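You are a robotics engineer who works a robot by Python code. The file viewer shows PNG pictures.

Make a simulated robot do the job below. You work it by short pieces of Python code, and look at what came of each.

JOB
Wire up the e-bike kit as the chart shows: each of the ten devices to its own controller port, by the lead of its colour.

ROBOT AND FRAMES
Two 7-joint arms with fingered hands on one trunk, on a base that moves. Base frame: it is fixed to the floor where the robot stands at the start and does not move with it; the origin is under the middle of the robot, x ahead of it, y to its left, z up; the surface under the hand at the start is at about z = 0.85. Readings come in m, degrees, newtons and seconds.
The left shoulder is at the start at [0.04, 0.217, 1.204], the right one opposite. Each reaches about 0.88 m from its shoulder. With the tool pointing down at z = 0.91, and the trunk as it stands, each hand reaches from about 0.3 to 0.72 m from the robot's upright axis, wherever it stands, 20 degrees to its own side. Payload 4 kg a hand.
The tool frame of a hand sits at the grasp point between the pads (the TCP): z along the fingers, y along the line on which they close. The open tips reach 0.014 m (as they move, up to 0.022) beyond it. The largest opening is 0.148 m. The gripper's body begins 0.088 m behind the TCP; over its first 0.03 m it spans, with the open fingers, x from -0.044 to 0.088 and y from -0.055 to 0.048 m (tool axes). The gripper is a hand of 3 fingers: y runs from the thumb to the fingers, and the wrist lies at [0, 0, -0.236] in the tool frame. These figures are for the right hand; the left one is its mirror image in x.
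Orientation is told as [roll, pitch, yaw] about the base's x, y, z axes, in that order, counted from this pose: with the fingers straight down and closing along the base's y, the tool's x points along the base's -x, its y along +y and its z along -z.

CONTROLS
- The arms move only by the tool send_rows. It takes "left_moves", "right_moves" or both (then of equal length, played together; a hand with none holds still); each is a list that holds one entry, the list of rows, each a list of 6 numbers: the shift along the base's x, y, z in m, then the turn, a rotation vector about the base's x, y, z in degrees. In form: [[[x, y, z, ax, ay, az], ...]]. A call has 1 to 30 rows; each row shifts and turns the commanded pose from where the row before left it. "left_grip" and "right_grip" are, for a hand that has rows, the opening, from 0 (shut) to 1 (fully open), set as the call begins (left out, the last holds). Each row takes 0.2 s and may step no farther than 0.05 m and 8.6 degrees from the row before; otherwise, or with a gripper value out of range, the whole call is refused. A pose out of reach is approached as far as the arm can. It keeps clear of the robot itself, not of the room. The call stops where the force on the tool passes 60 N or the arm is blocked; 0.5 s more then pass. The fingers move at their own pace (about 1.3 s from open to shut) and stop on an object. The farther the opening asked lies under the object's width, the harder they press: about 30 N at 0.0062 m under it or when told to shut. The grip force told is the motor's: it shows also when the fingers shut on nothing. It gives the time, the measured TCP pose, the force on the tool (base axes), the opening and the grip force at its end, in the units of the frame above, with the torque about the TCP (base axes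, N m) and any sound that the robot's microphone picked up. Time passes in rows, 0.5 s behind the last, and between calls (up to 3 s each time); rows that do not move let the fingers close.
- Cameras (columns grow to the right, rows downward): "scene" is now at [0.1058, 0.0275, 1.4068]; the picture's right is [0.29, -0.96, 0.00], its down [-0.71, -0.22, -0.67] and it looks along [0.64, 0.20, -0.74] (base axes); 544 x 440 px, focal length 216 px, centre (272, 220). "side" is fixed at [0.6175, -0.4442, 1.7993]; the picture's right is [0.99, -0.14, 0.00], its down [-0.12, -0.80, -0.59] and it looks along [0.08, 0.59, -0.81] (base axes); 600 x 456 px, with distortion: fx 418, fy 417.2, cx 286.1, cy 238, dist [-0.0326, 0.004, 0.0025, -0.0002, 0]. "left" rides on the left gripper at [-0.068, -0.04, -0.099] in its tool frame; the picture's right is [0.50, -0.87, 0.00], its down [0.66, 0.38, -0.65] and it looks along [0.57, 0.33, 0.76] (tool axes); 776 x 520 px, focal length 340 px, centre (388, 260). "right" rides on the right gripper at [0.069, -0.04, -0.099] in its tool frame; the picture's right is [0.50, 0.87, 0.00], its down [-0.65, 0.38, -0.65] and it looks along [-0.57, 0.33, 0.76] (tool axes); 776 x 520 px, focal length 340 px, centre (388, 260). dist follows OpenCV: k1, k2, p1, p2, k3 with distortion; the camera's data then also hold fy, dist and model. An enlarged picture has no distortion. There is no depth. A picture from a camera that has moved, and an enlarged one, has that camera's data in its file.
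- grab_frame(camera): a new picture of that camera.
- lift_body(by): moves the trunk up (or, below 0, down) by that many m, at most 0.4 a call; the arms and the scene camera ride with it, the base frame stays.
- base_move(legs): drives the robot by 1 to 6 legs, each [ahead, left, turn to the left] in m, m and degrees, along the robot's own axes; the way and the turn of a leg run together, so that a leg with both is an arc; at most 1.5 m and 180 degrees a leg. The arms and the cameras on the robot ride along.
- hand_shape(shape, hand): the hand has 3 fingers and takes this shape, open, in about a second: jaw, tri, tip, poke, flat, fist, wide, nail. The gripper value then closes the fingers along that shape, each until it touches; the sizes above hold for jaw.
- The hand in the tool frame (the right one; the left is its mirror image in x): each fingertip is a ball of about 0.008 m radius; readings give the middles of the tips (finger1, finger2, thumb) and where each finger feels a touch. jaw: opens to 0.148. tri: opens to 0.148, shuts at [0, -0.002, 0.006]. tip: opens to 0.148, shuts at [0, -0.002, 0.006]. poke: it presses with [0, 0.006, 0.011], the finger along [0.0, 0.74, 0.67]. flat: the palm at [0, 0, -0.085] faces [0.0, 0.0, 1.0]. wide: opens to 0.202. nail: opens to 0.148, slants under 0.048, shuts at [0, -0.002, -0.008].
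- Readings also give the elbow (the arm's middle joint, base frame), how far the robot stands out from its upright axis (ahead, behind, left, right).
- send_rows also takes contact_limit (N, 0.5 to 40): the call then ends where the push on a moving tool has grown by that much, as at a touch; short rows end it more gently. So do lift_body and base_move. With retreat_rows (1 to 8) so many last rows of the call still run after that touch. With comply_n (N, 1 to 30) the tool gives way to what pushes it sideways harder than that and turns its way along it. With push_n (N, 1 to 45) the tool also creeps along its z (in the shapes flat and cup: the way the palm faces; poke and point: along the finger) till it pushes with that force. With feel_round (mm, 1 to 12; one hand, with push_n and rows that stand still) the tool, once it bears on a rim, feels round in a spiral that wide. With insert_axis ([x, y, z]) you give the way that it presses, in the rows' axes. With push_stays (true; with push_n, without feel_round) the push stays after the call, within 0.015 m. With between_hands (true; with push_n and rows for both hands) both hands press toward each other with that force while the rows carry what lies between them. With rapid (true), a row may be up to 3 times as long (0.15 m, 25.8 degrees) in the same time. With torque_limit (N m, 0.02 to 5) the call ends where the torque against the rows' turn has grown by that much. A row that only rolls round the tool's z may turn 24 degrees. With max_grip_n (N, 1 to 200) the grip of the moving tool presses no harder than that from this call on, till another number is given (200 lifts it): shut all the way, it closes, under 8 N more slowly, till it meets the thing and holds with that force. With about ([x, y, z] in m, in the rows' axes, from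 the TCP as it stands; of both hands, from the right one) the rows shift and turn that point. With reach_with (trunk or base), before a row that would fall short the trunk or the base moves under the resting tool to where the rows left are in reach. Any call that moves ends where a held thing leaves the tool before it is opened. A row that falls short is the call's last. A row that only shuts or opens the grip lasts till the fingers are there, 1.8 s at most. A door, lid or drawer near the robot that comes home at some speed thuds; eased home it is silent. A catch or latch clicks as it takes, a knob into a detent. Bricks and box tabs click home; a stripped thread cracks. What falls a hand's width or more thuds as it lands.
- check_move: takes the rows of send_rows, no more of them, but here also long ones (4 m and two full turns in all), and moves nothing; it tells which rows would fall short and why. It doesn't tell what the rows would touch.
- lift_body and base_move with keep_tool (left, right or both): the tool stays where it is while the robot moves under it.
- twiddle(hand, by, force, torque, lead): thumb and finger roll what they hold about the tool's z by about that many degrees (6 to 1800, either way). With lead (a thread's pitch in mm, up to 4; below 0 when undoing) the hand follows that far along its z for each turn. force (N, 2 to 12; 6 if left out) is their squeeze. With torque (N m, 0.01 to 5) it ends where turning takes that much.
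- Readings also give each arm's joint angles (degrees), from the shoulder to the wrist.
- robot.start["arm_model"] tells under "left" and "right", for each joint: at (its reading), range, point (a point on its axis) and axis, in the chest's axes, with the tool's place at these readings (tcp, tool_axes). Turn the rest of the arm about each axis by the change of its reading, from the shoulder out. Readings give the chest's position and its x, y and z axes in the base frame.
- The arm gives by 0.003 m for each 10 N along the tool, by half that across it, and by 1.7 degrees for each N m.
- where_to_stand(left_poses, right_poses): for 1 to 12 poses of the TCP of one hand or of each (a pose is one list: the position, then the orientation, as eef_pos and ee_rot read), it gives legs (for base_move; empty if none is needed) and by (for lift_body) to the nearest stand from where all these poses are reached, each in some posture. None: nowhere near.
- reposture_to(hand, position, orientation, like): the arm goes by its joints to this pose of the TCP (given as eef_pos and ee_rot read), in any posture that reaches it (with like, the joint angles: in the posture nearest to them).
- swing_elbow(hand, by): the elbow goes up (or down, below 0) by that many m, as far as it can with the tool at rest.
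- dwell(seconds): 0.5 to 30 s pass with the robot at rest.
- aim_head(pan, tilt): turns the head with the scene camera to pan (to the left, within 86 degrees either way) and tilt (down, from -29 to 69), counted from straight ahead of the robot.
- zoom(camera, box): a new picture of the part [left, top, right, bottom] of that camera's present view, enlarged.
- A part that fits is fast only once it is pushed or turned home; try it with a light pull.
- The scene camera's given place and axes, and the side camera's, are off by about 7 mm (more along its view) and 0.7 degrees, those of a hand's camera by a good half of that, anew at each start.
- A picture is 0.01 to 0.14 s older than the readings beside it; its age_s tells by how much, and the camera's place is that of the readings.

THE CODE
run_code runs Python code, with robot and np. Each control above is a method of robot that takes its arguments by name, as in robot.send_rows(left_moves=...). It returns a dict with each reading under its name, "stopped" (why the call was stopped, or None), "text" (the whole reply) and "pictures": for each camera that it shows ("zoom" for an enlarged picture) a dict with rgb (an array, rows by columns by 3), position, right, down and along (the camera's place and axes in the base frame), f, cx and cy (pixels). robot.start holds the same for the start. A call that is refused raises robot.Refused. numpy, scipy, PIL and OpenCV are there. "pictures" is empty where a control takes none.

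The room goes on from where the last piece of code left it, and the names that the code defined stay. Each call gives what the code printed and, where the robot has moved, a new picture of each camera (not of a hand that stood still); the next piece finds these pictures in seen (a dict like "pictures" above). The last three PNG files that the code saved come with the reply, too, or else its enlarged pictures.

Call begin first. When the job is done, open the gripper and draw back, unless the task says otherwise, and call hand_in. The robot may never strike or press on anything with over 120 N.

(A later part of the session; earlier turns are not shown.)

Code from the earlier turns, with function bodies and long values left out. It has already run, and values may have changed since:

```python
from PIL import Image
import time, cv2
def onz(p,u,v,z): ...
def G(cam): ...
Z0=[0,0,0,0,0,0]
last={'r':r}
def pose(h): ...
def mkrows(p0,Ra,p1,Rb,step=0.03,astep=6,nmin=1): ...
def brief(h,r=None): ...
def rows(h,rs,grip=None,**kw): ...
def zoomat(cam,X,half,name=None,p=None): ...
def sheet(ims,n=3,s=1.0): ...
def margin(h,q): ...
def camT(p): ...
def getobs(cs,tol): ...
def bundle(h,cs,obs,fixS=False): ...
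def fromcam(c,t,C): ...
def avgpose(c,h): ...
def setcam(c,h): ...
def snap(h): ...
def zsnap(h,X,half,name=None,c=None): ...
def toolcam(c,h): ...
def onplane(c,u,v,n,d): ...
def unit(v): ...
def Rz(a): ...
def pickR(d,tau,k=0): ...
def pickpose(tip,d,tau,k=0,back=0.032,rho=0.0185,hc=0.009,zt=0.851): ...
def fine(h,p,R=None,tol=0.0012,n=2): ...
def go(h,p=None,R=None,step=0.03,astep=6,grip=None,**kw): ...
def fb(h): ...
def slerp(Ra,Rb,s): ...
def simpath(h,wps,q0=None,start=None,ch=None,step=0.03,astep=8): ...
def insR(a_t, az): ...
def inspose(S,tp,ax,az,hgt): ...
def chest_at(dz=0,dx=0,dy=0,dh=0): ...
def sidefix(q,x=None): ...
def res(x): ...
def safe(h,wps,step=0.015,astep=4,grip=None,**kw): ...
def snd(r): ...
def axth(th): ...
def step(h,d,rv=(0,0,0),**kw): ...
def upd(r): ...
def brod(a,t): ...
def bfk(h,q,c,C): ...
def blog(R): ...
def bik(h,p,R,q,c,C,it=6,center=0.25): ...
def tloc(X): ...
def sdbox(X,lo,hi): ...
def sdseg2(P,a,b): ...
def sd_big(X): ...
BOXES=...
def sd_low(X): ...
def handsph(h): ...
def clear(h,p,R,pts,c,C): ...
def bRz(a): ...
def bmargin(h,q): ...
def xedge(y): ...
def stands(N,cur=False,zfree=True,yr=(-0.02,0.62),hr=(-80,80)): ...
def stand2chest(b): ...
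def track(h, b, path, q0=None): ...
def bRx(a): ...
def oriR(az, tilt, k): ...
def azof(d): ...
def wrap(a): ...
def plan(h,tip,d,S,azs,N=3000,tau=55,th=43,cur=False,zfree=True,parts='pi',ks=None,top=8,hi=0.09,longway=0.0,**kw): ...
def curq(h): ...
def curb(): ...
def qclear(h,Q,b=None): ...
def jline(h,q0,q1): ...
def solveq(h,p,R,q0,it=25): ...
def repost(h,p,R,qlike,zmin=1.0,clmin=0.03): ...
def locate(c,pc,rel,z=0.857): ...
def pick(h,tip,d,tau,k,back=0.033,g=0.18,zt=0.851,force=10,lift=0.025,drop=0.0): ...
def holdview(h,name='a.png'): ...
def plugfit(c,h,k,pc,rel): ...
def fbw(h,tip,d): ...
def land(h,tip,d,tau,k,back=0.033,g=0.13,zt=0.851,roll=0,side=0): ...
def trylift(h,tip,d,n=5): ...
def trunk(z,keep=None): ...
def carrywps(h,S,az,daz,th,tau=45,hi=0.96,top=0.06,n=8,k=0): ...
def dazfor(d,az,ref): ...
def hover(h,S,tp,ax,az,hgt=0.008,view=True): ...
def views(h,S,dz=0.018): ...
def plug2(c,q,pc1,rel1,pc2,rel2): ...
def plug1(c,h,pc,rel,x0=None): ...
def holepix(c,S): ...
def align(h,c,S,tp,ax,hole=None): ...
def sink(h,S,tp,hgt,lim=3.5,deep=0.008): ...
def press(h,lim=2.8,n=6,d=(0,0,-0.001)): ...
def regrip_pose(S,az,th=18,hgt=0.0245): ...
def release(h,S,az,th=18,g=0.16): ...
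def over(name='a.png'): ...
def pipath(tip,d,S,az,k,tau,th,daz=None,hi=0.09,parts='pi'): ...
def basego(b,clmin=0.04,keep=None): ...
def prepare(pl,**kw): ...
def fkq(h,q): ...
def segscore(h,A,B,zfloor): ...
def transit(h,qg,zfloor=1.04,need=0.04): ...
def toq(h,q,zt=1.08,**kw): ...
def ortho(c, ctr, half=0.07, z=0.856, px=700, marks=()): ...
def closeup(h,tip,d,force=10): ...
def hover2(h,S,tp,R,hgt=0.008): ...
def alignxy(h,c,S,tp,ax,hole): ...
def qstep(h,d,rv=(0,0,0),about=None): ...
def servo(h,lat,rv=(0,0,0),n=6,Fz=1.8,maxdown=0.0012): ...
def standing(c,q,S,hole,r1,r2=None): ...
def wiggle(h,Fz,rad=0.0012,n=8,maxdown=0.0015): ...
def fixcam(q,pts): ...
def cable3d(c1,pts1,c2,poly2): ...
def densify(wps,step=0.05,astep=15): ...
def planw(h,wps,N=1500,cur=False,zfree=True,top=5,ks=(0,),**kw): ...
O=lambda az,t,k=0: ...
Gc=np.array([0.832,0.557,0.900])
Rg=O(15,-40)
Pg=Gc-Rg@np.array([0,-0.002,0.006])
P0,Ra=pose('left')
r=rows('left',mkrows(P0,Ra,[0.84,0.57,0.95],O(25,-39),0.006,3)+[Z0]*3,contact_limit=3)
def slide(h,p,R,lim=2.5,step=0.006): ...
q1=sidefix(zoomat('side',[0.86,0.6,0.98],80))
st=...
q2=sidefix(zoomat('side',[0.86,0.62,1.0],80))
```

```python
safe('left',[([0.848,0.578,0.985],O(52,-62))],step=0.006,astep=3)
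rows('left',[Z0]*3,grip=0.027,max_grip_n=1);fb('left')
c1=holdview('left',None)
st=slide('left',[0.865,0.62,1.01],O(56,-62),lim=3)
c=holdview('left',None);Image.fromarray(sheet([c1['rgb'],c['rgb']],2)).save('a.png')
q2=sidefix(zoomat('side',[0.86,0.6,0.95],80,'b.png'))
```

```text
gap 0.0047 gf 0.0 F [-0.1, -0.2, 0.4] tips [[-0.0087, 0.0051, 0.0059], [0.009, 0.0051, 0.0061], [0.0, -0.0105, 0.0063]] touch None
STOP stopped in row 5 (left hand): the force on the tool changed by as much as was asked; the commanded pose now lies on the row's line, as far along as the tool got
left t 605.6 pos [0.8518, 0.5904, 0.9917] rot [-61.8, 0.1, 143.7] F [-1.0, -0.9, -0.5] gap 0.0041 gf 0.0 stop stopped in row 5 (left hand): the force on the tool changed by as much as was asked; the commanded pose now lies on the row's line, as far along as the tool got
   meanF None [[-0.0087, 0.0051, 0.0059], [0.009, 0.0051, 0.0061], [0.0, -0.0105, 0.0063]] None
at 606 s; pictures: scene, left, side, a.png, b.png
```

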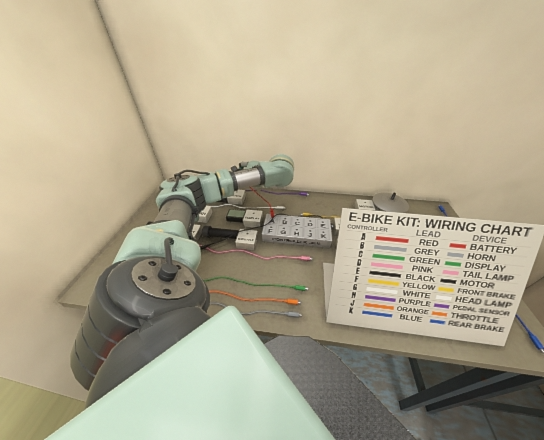

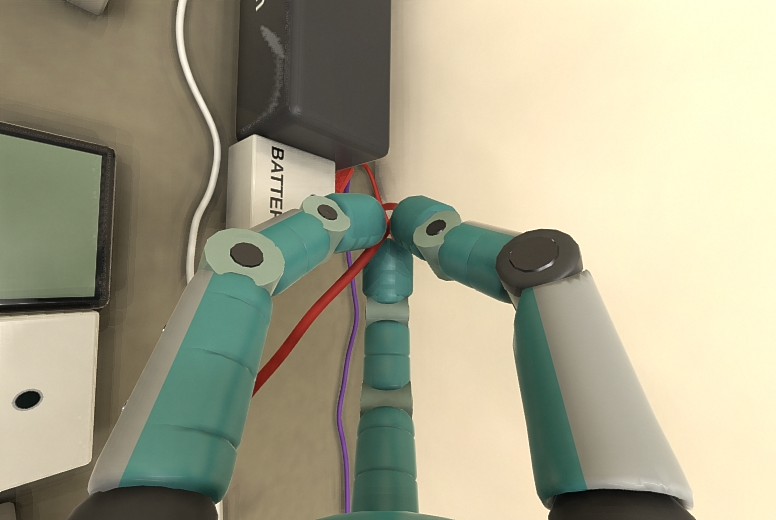

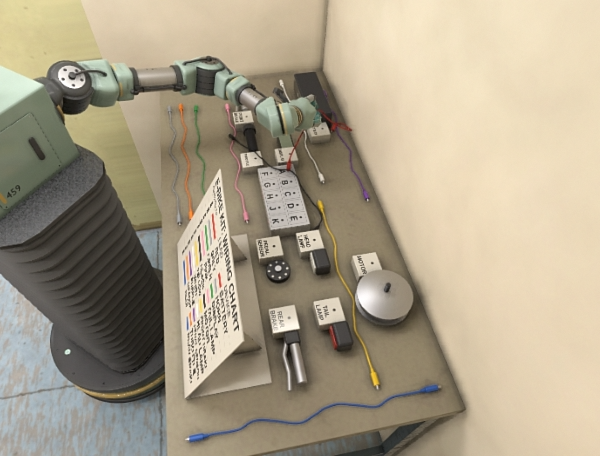

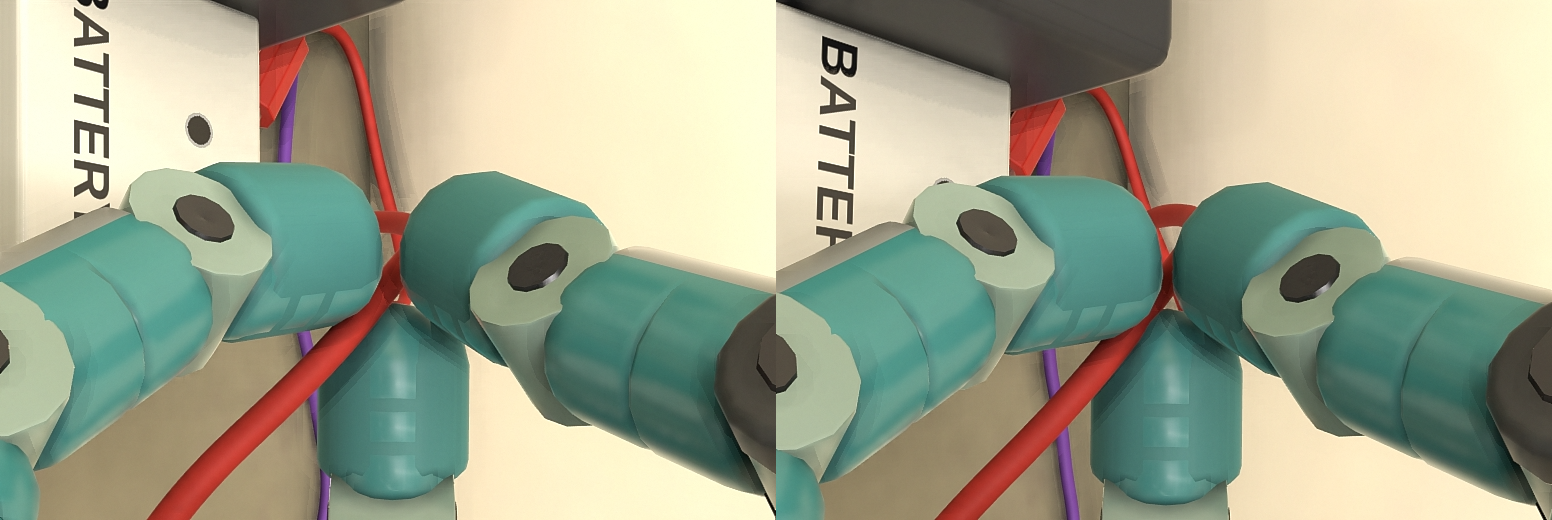

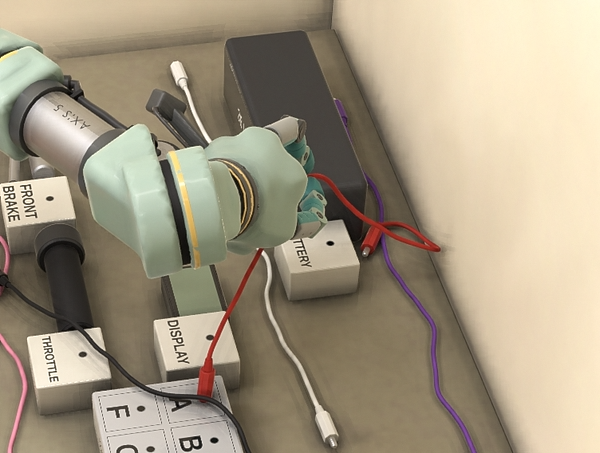

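```python
rows('left',[[-0.002,-0.003,-0.002,0,0,0]]*2+[Z0]*3,grip=0,max_grip_n=8);fb('left')
ims=[]
for p,R in [([0.84,0.53,1.03],O(35,-45)),([0.83,0.46,1.07],O(10,-35)),([0.83,0.40,1.07],O(-5,-35))]:
    st=slide('left',p,R,lim=3,step=0.008)
    ims.append(sidefix(zoomat('side',[0.88,0.52,0.92],70))['rgb'])
    if st: break
Image.fromarray(sheet(ims,3)).save('b.png')
```

```text
gap 0.0002 gf 7.4 F [-1.1, -0.1, -0.2] tips [[-0.0065, 0.0041, 0.0077], [0.0058, 0.0034, 0.0073], [0.0003, -0.0042, 0.0071]] touch None
left t 610.5 pos [0.838, 0.5293, 1.0292] rot [-45.3, 0.0, 124.8] F [-0.1, 1.0, -0.4] gap 0.0002 gf 8.1 stop None
   meanF [0.59, 0.02, -0.5] [[-0.0065, 0.0041, 0.0077], [0.0058, 0.0034, 0.0073], [0.0005, -0.0035, 0.0073]] None
left t 614.5 pos [0.8295, 0.4611, 1.0731] rot [-34.9, 0.0, 100.1] F [0.7, 0.1, 1.3] gap 0.0002 gf 7.7 stop None
   meanF [0.36, -0.11, 0.01] [[-0.0065, 0.0041, 0.0077], [0.0058, 0.0034, 0.0073], [0.0005, -0.0035, 0.0073]] None
left t 617.6 pos [0.8312, 0.399, 1.0678] rot [-35.1, 0.1, 84.9] F [-0.2, -0.1, -0.8] gap 0.0002 gf 8.2 stop None
   meanF [-0.02, 0.4, -0.1] [[-0.0065, 0.0041, 0.0077], [0.0058, 0.0034, 0.0073], [0.0005, -0.0038, 0.0075]] None
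at 618 s; pictures: scene, left, side, b.png
```

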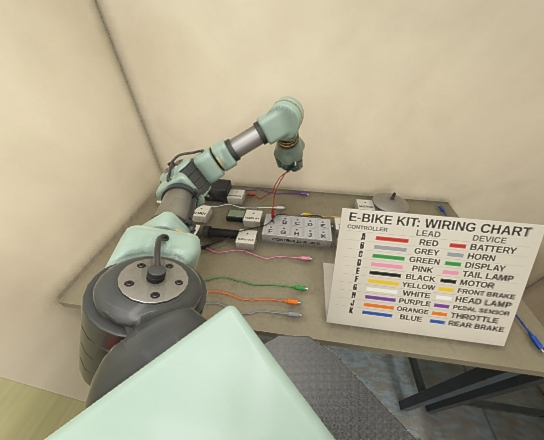

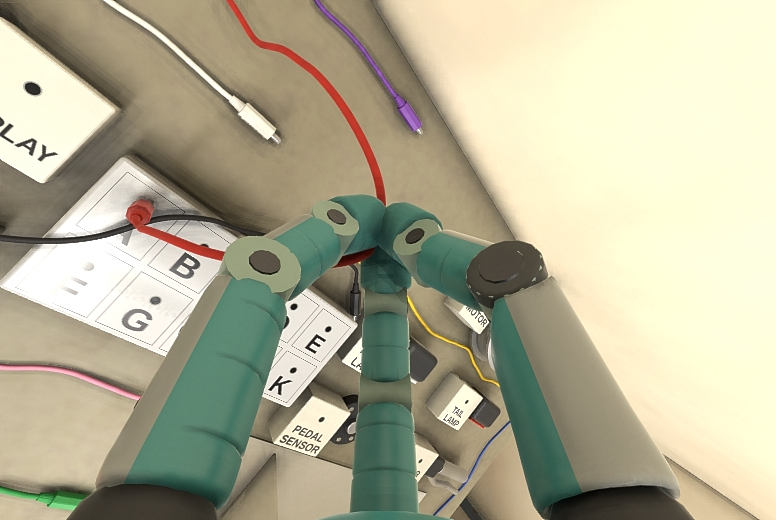

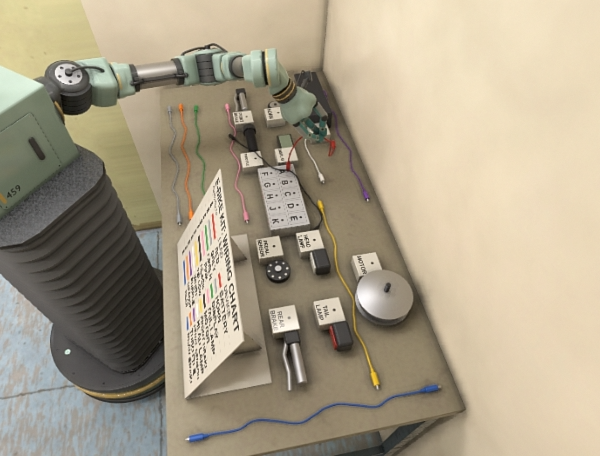

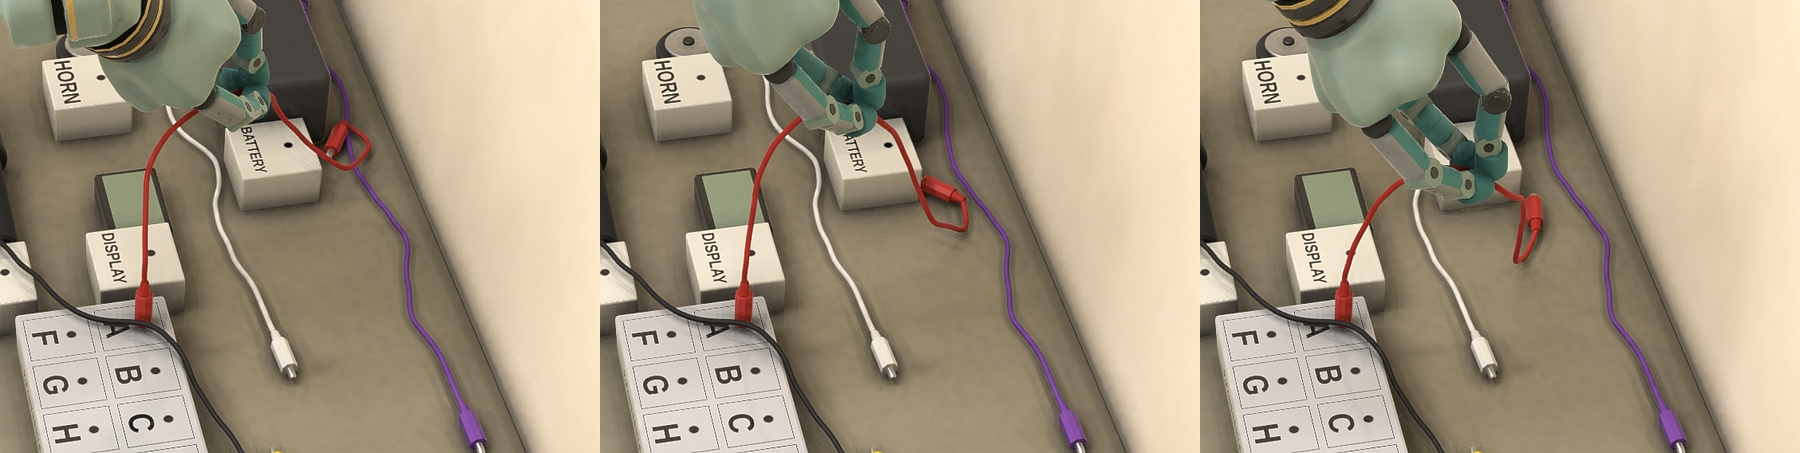

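```python
import inspect, time
over('a.png');c=snap('left');Image.fromarray(c['rgb']).save('b.png');Image.fromarray(cv2.resize(G('scene')['rgb'],None,fx=2,fy=2)).save('c.png')
print(last['r']['text']);print(BOXES)
```

```text
time_s: 617.6
left_eef_pos: [0.8312, 0.399, 1.0678]
left_ee_rot: [-35.1, 0.1, 84.9]
left_force: [-0.2, -0.1, -0.8]
left_mean force: [-0.02, 0.4, -0.1]
left_torque: [0.01, 0.02, 0.0]
left_finger_gap: 0.0002
left_gripper_force: 8.2
left_shape: jaw
left_fingertips: [[-0.0065, 0.0041, 0.0077], [0.0058, 0.0034, 0.0073], [0.0005, -0.0038, 0.0075]]
left_joint angles: [62.0, 63.9, -39.4, 97.5, 89.8, -118.1, -88.3]
left_elbow: [0.5612, 0.6304, 1.147]
right_eef_pos: [0.1548, -0.0547, 1.4289]
right_ee_rot: [-0.1, 0.1, -39.4]
right_force: [-0.6, -0.6, -0.2]
right_mean force: [0.24, -0.19, -0.19]
right_torque: [-0.03, 0.02, 0.02]
right_finger_gap: 0.1481
right_gripper_force: 0.1
right_shape: jaw
right_fingertips: [[0.0706, 0.0414, 0.0059], [-0.071, 0.0407, 0.0058], [-0.0005, -0.0826, 0.0064]]
right_joint angles: [167.4, 31.7, -126.6, 78.5, -100.5, 157.1, 61.0]
right_elbow: [-0.086, -0.0319, 1.5201]
left joints allow a turn about the tool's z of: [80.0, -260.0]
trunk travel left (down, up): [-0.38, 0.126]
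robot x, y, heading: [0.0626, 0.3436, -39.5]
stands out: [0.586, 0.276, 0.613, 0.468]
chest position: [0.0634, 0.3447, 1.2078]
chest axes: [[0.7727, -0.6348, -0.0033], [0.6348, 0.7727, -0.001], [0.0032, -0.0013, 1.0]]
head pan, tilt: [50.1, 42.1]
[([0.855, 0.655, 0.85], [0.945, 0.9, 0.925]), ([0.85, -0.085, 0.85], [0.985, 0.06, 0.925]), ([0.66, 0.235, 0.85], [0.78, 0.475, 0.891]), ([0.62, -0.17, 0.85], [0.83, 0.22, 0.888]), ([0.62, 0.49, 0.85], [0.8, 0.88, 0.886])]
at 618 s; pictures: a.png, b.png, c.png
```

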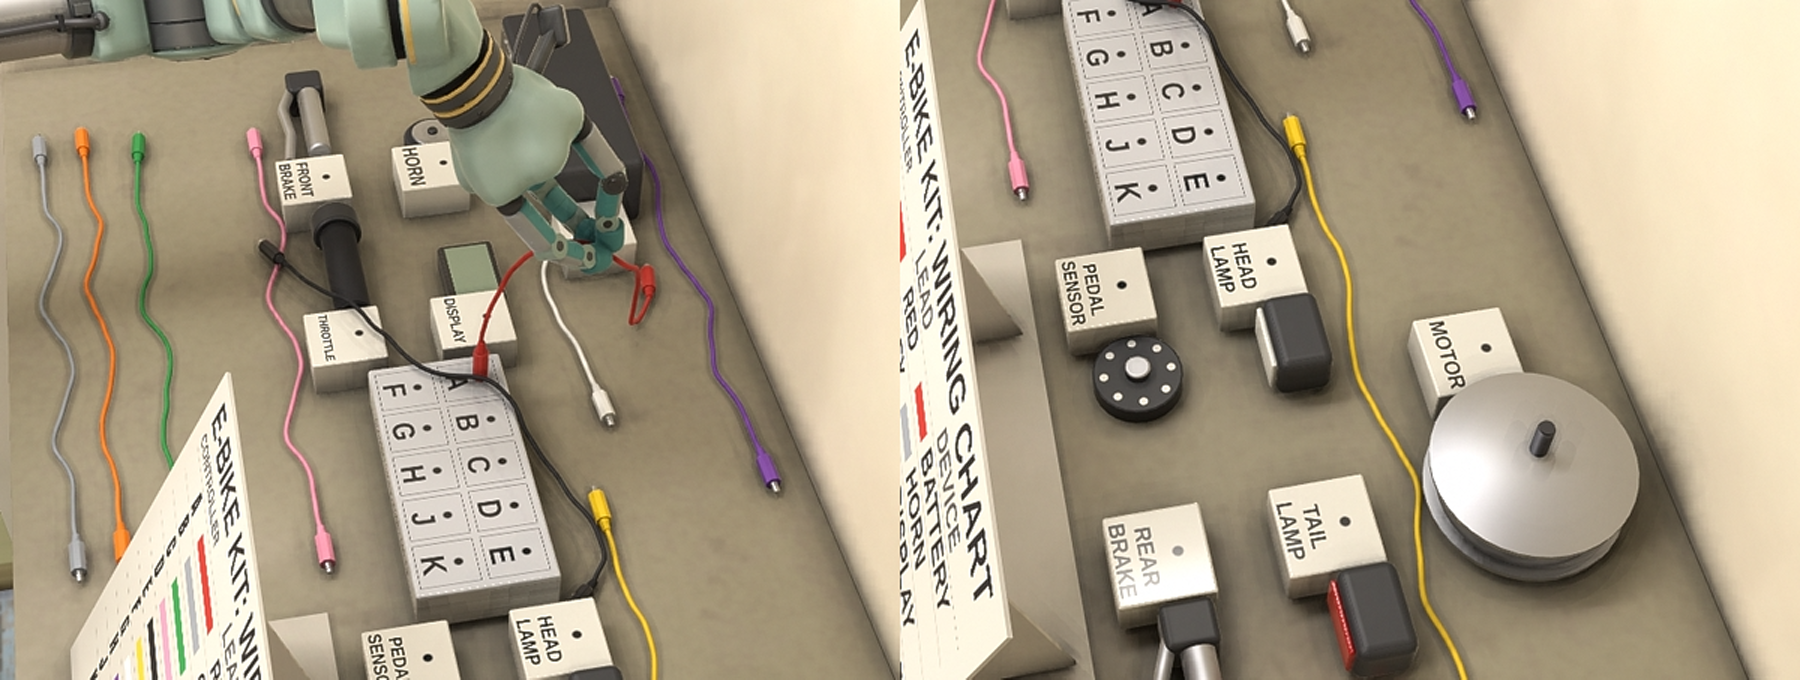

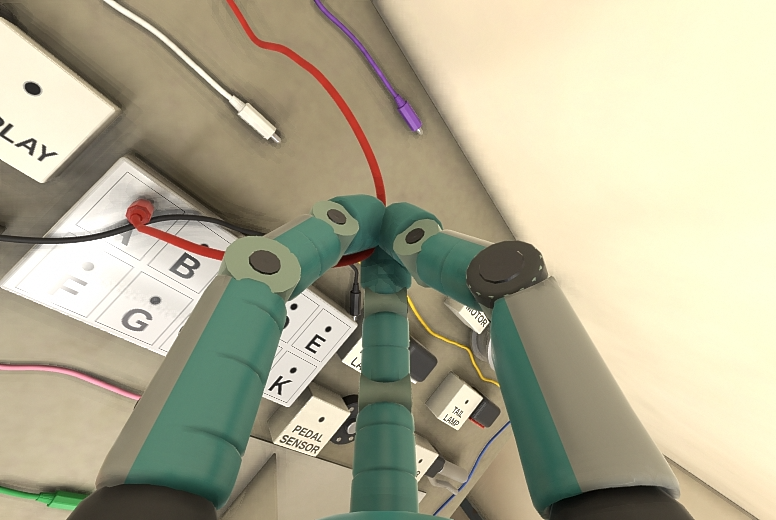

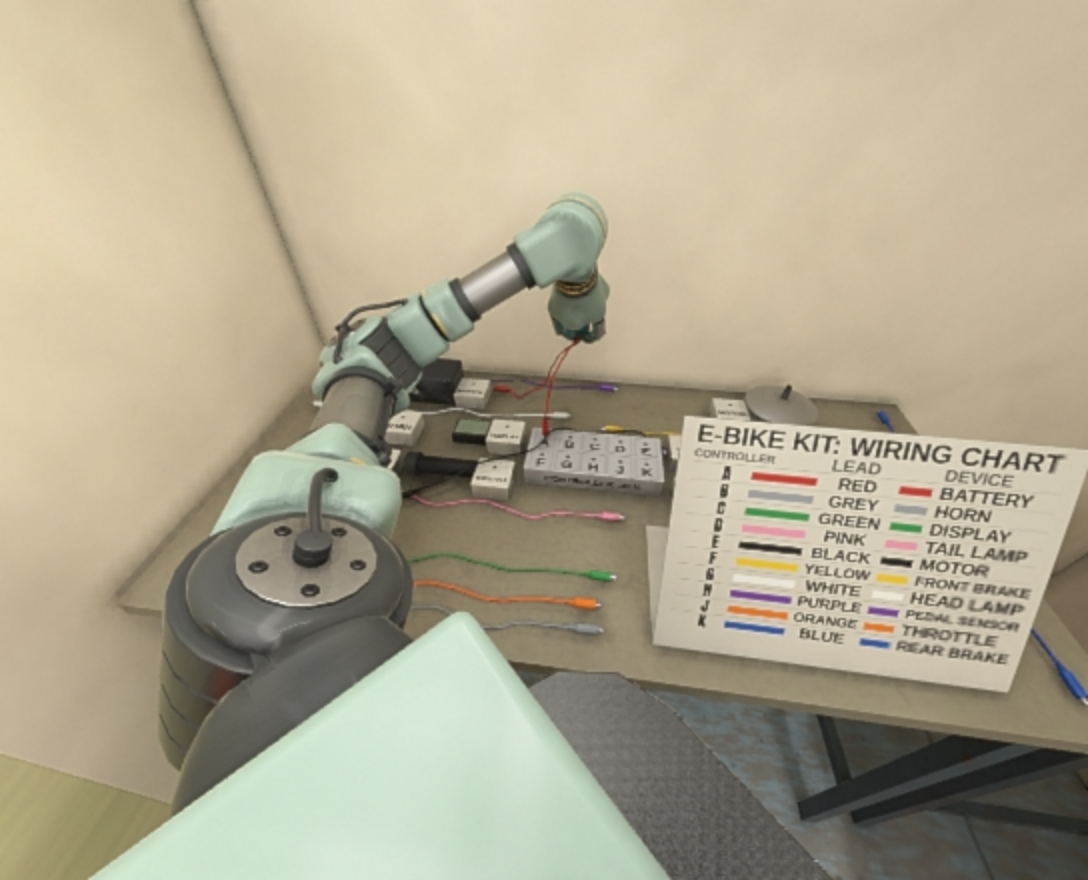

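```python
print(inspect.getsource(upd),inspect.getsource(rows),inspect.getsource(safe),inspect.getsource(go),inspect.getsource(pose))
h='left'
P,R=pose(h)
safe(h,[(np.array([0.85,0.375,1.0]),O(-5,-35))],step=0.008);brief(h)
over('a.png');Image.fromarray(snap(h)['rgb']).save('b.png')
```

```text
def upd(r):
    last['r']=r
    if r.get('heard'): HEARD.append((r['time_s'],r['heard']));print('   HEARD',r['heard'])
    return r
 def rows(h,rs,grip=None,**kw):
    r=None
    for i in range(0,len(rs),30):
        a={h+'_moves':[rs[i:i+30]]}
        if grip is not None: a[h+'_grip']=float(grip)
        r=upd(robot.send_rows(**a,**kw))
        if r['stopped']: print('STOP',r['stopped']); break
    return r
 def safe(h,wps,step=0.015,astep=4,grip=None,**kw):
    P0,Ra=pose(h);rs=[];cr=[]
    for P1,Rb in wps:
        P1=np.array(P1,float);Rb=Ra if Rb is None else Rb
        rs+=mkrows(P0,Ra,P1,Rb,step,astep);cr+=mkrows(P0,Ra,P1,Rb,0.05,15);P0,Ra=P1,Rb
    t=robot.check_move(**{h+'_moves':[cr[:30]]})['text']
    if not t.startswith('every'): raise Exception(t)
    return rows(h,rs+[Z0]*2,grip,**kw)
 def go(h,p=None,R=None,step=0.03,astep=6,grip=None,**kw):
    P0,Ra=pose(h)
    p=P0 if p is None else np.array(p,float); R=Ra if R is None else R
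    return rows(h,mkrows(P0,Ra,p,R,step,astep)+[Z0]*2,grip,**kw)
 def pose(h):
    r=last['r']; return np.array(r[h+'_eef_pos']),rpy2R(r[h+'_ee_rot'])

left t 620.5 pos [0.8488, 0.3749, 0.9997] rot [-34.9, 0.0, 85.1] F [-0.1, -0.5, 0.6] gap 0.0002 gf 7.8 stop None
at 621 s; pictures: scene, left, side, a.png, b.png
```

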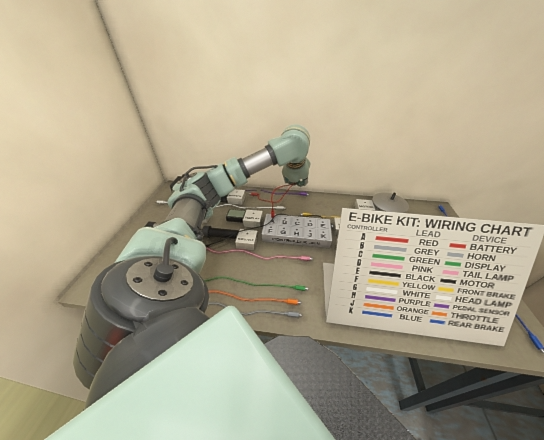

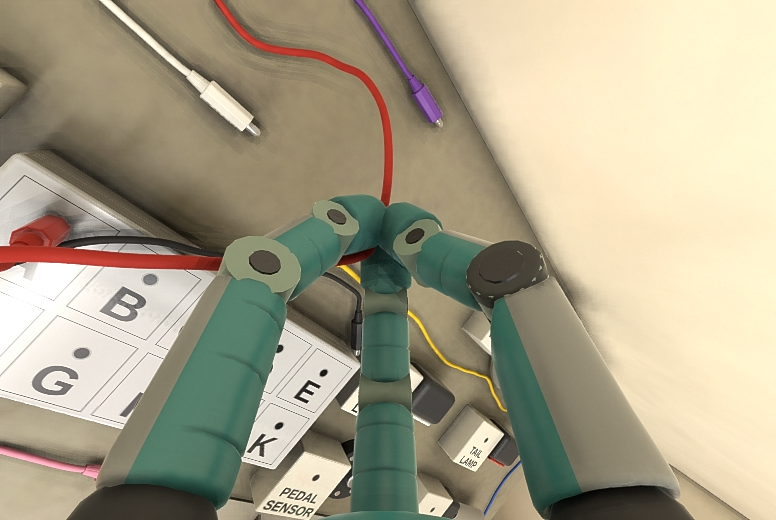

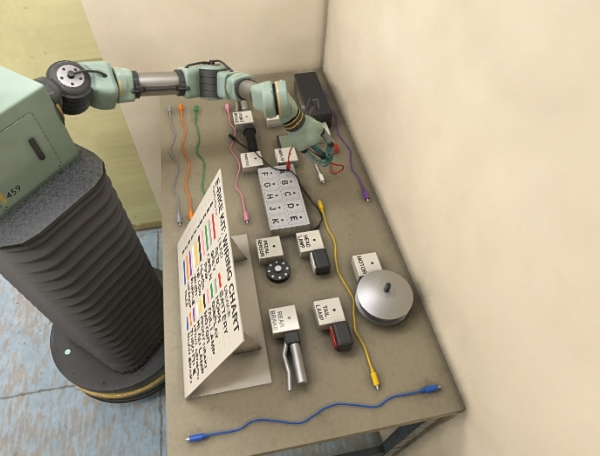

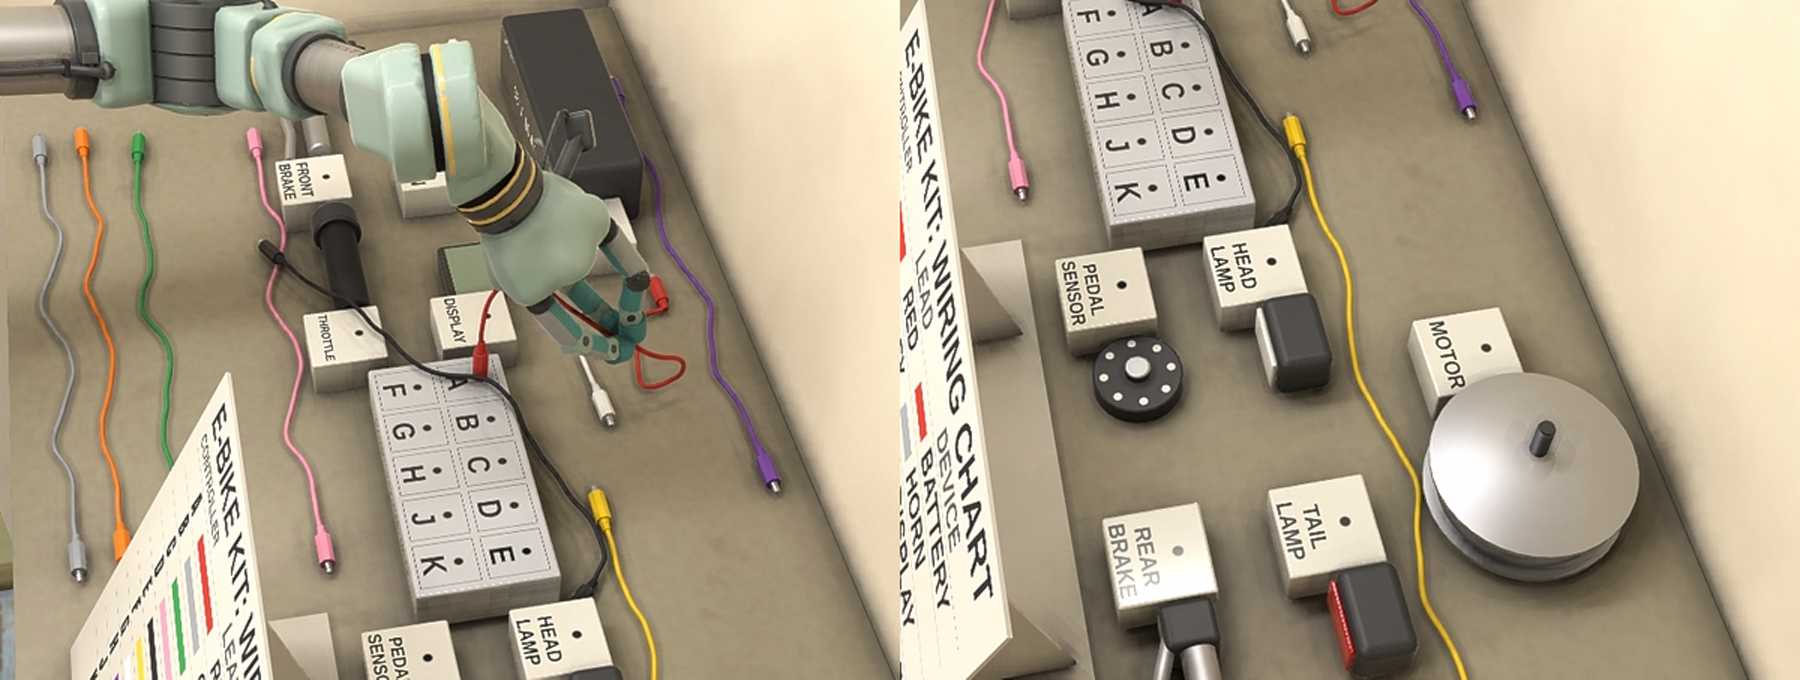

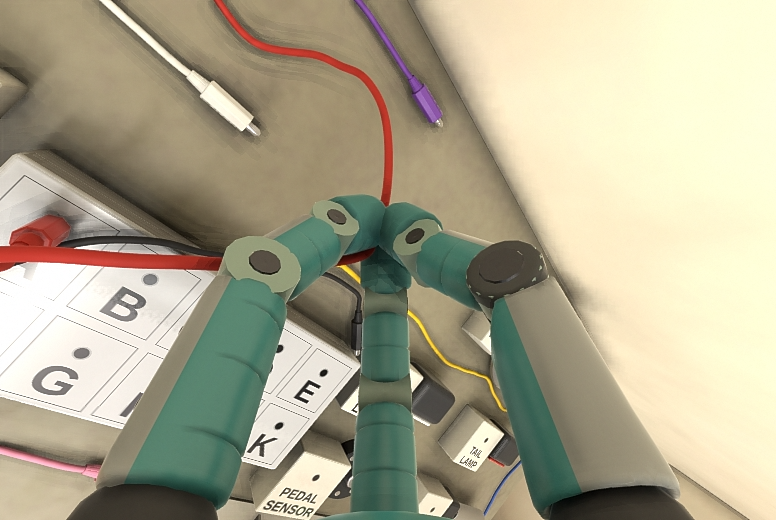

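```python
safe(h,[(np.array([0.86,0.365,0.955]),O(-5,-30))],step=0.008)
rows(h,[Z0]*5,grip=0.35)
safe(h,[(np.array([0.86,0.365,1.05]),O(-5,-30))],step=0.01);brief(h);fb(h)
q=sidefix(zoomat('side',np.array([0.88,0.48,0.86]),70));Image.fromarray(np.hstack([cv2.resize(q['rgb'],None,fx=700/q['rgb'].shape[0],fy=700/q['rgb'].shape[0]),ortho(q,[0.88,0.48],0.15)])).save('a.png')
```

```text
left t 626.6 pos [0.8612, 0.3648, 1.0509] rot [-30.0, 0.2, 85.1] F [0.4, -0.3, -0.7] gap 0.0523 gf 0.1 stop None
  gap 0.0523 gf 0.1 F [0.4, -0.3, -0.7] tips [[-0.0299, 0.0161, 0.0062], [0.03, 0.017, 0.0055], [-0.0004, -0.0337, 0.0059]] touch None
at 627 s; pictures: scene, left, side, a.png
```

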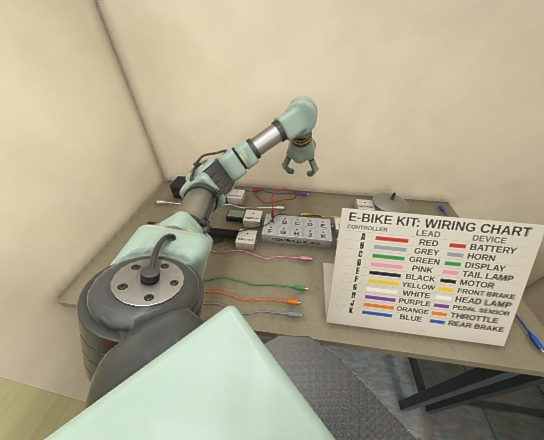

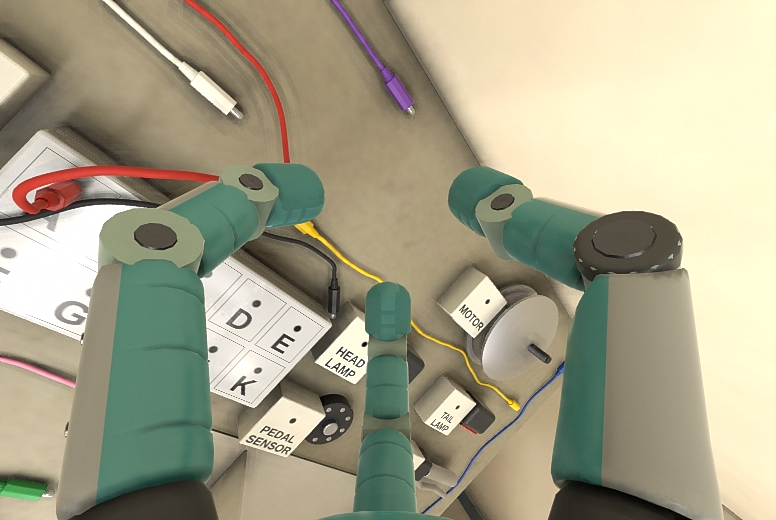

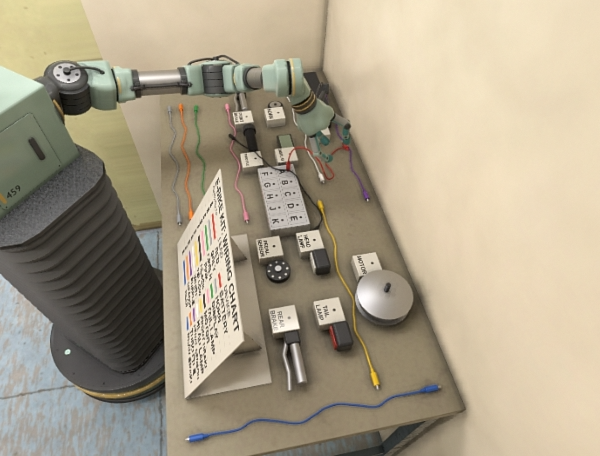

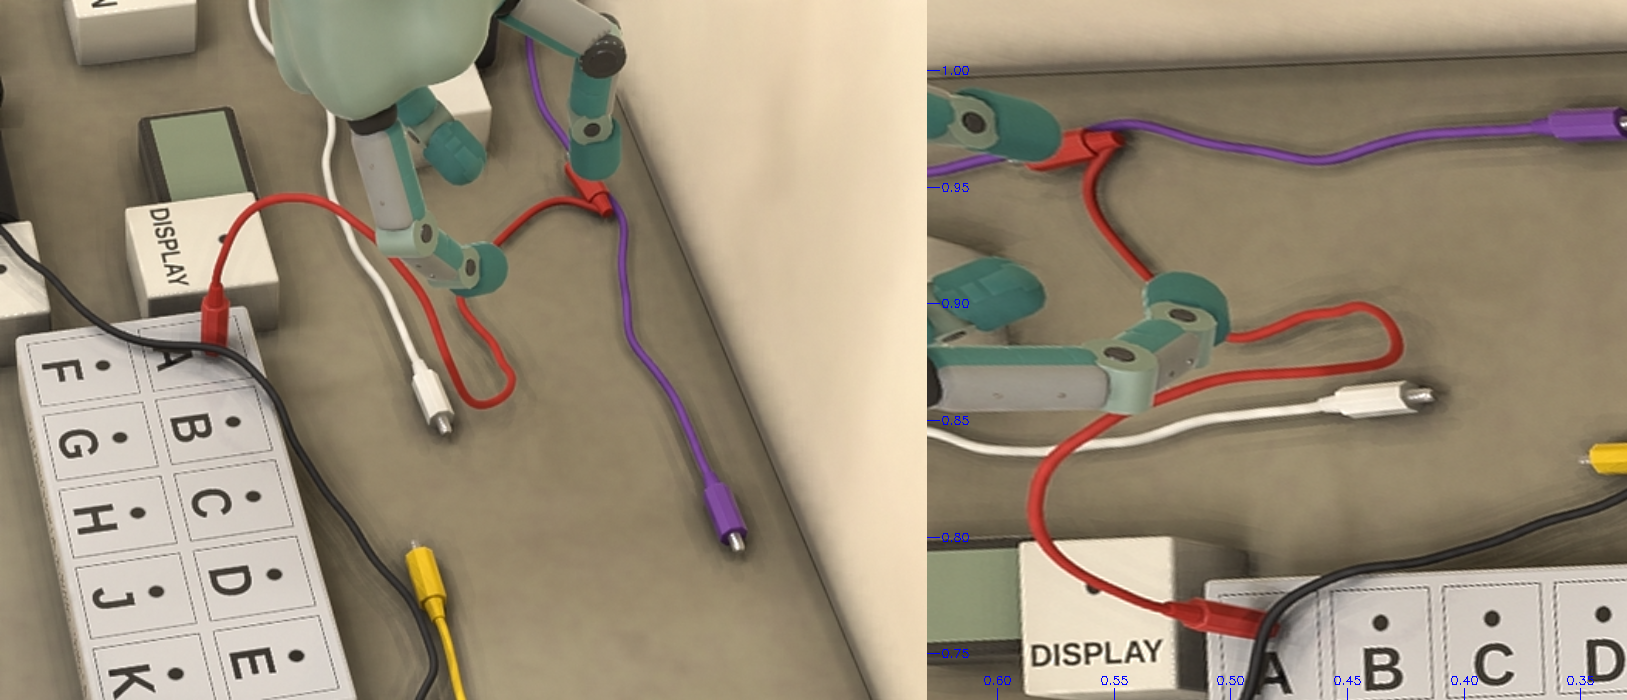

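```python
safe(h,[(np.array([0.90,0.47,1.03]),O(10,-30)),(np.array([0.915,0.49,0.96]),O(20,-35))],step=0.012);brief(h);print(curq(h))
c=zsnap(h,np.array([0.93,0.54,0.86]),200,'a.png')
qs=q;Image.fromarray(qs['rgb']).save('b.png');print(qs['rgb'].shape,c['rgb'].shape)
```

```text
left t 630.5 pos [0.9125, 0.4899, 0.9607] rot [-35.0, -0.8, 109.9] F [-0.4, -1.2, 0.5] gap 0.0523 gf 0.1 stop None
[  56.2   59.5  -42.4   71.7   68.9 -101.4  -87.7]
(453, 600, 3) (520, 776, 3)
at 631 s; pictures: scene, left, side, a.png, b.png
```

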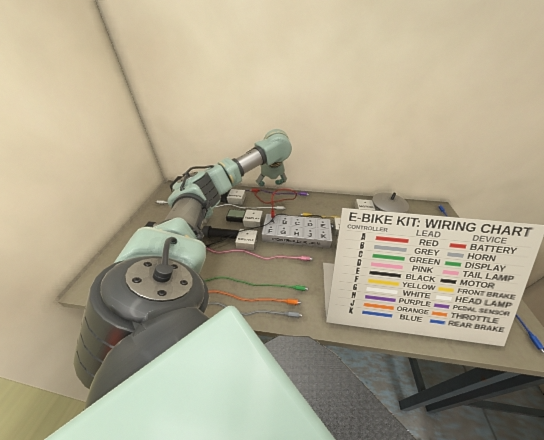

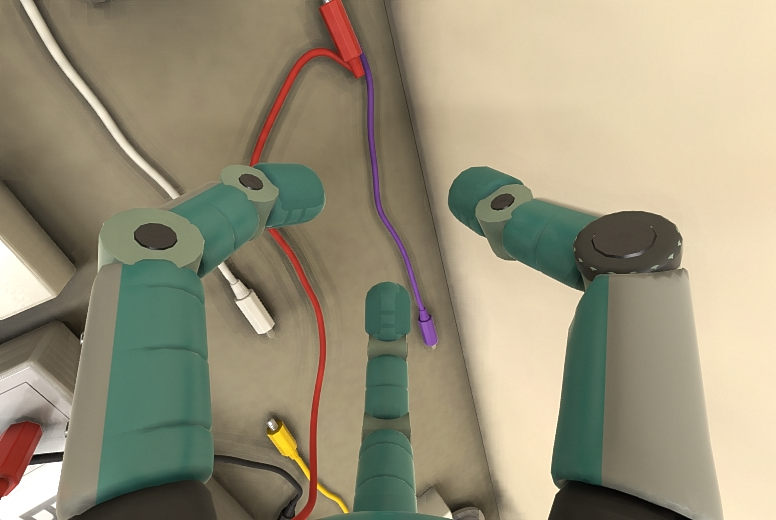

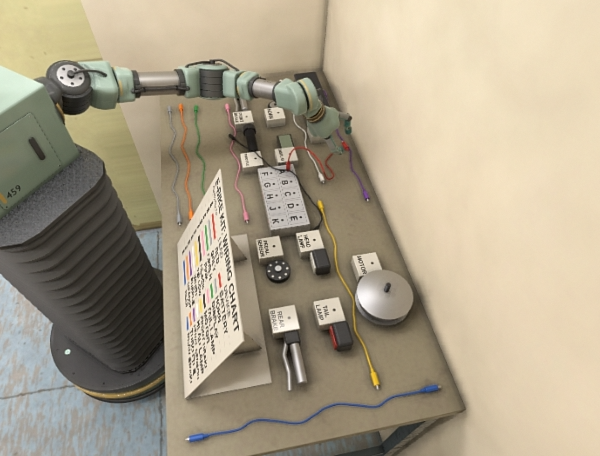

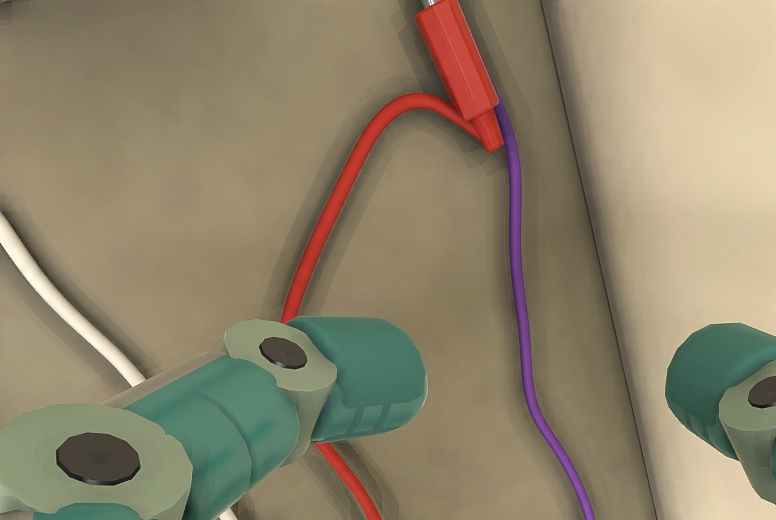

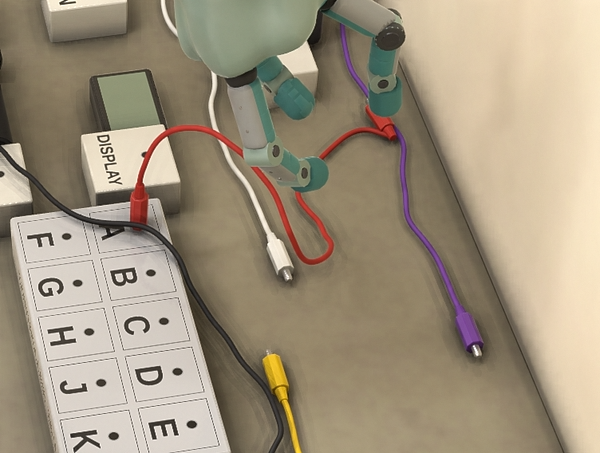

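```python
X=cable3d(c,[(470,128),(420,100),(370,135),(330,215),(292,310)],qs,[(392,137),(375,130),(360,130),(345,138),(322,157),(305,178)])
for uv in [(470,128),(420,100),(370,135),(330,215),(292,310),(325,450),(370,515)]: print(onz(c,*uv,0.853))
print(onz(c,495,150,0.857),onz(c,437,10,0.857), 'edge',onz(c,565,100,0.8505))
```

```text
(470, 128) [0.9621 0.5537 0.8578] [0.0, 0.0]
(420, 100) [0.9512 0.5639 0.8527] [0.0001, 0.0001]
(370, 135) [0.9342 0.5584 0.8504] [0.0, 0.0]
(330, 215) [0.9147 0.5413 0.8518] [0.0001, 0.0001]
(292, 310) [0.895  0.5199 0.8513] [0.0004, 0.0004]
[0.9643 0.554  0.853 ]
[0.951  0.5639 0.853 ]
[0.9333 0.5583 0.853 ]
[0.9145 0.5413 0.853 ]
[0.8943 0.5201 0.853 ]
[0.887  0.4774 0.853 ]
[0.8921 0.4504 0.853 ]
[0.9688 0.5465 0.857 ] [0.9617 0.5832 0.857 ] edge [1.0009 0.5553 0.8505]
at 631 s; pictures: none, as the robot has not moved
```

```python
d=unit([np.cos(np.radians(41)),np.sin(np.radians(41)),0]);M=np.array([0.9245,0.5500,0.853])
P_=pickpose(M,d,45,back=0,rho=0.0085+0.12*0.148*0.47)[0]
qq,e=solveq(h,P_,O(41,-45),curq(h));print(qq,e,qclear(h,qq[None])[0])
safe(h,[(P_+[0,0,0.06],O(41,-45))],step=0.012,grip=0.12)
land(h,M,d,45,0,back=0,g=0.12)
for g in [0.08,0.04,0]: rows(h,[Z0]*3,grip=g,max_grip_n=8)
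fbw(h,M,d);holdview(h);
```

```text
[ 49.948   54.2609 -48.5743  57.3163  49.6556 -90.9998 -68.4596] 9.491433106082213e-10 [0.0559]
landed [ 0.      0.0004 -0.001 ]
  gap 0.0179 gf 0.1 Fz 5.0 tips [[14.4, 0.3, 9.1], [-13.9, -0.1, 8.7], [0.2, -18.5, 25.8]] touch [[11.1, -3.7, 0.1], [-9.7, -4.6, 0.4], None]
  gap 0.0 gf 7.8 Fz 0.8 tips [[5.3, -4.1, 7.4], [-6.0, -4.4, 7.4], [-0.4, -10.8, 15.1]] touch []
at 643 s; pictures: scene, left, side, a.png
```

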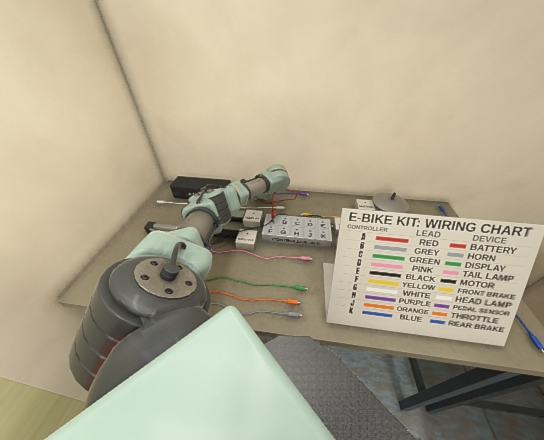

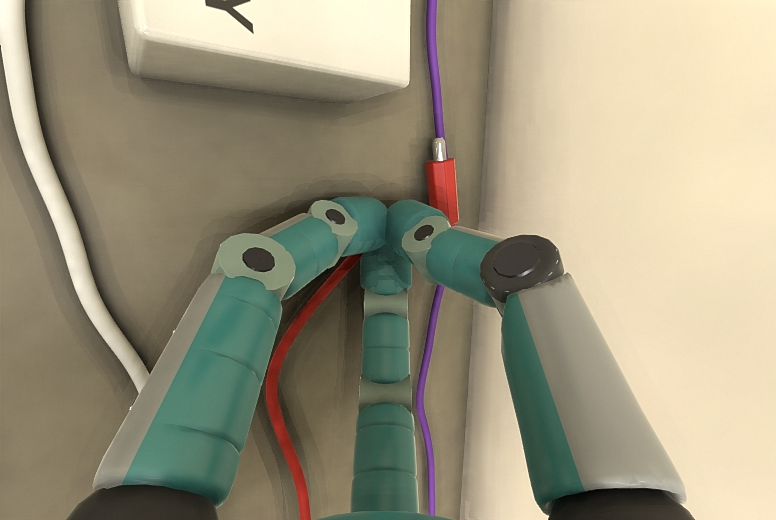

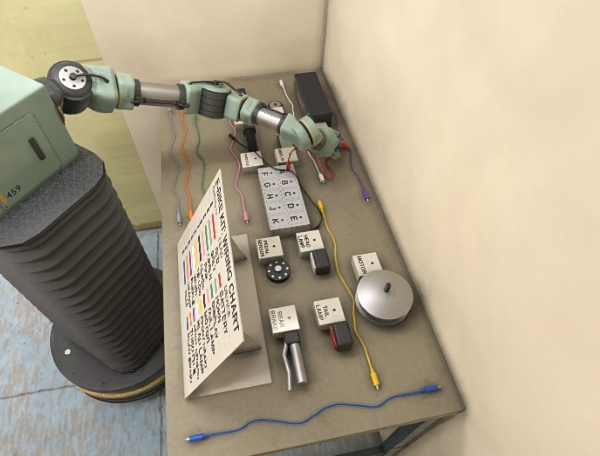

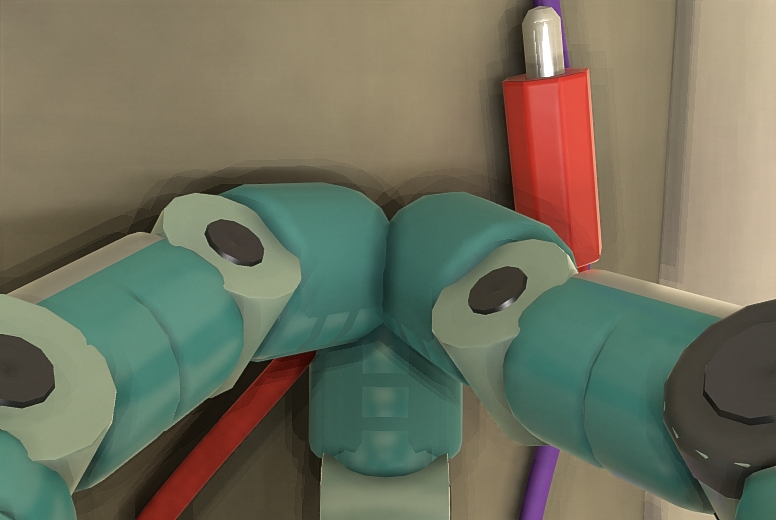

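```python
P,R=pose(h)
F=step(h,[0,0,-0.001])
rows(h,[[-0.003,-0.004,0,0,0,0]]*9+[Z0]*2);fbw(h,M,d);brief(h)
```

```text
[0.9263, 0.551, 0.8656] [-45.0, -0.1, 130.8] [-0.26, 0.02, -0.26] [0.05, 0.0, 0.04] [] []
  gap 0.0 gf 8.3 Fz -0.3 tips [[-3.8, 39.4, 9.2], [-14.7, 38.9, 7.6], [-10.0, 32.8, 15.7]] touch []
left t 646.3 pos [0.8998, 0.5153, 0.8661] rot [-45.0, 0.0, 130.8] F [0.8, 0.9, -0.3] gap 0.0 gf 8.3 stop None
at 646 s; pictures: scene, left, side
```

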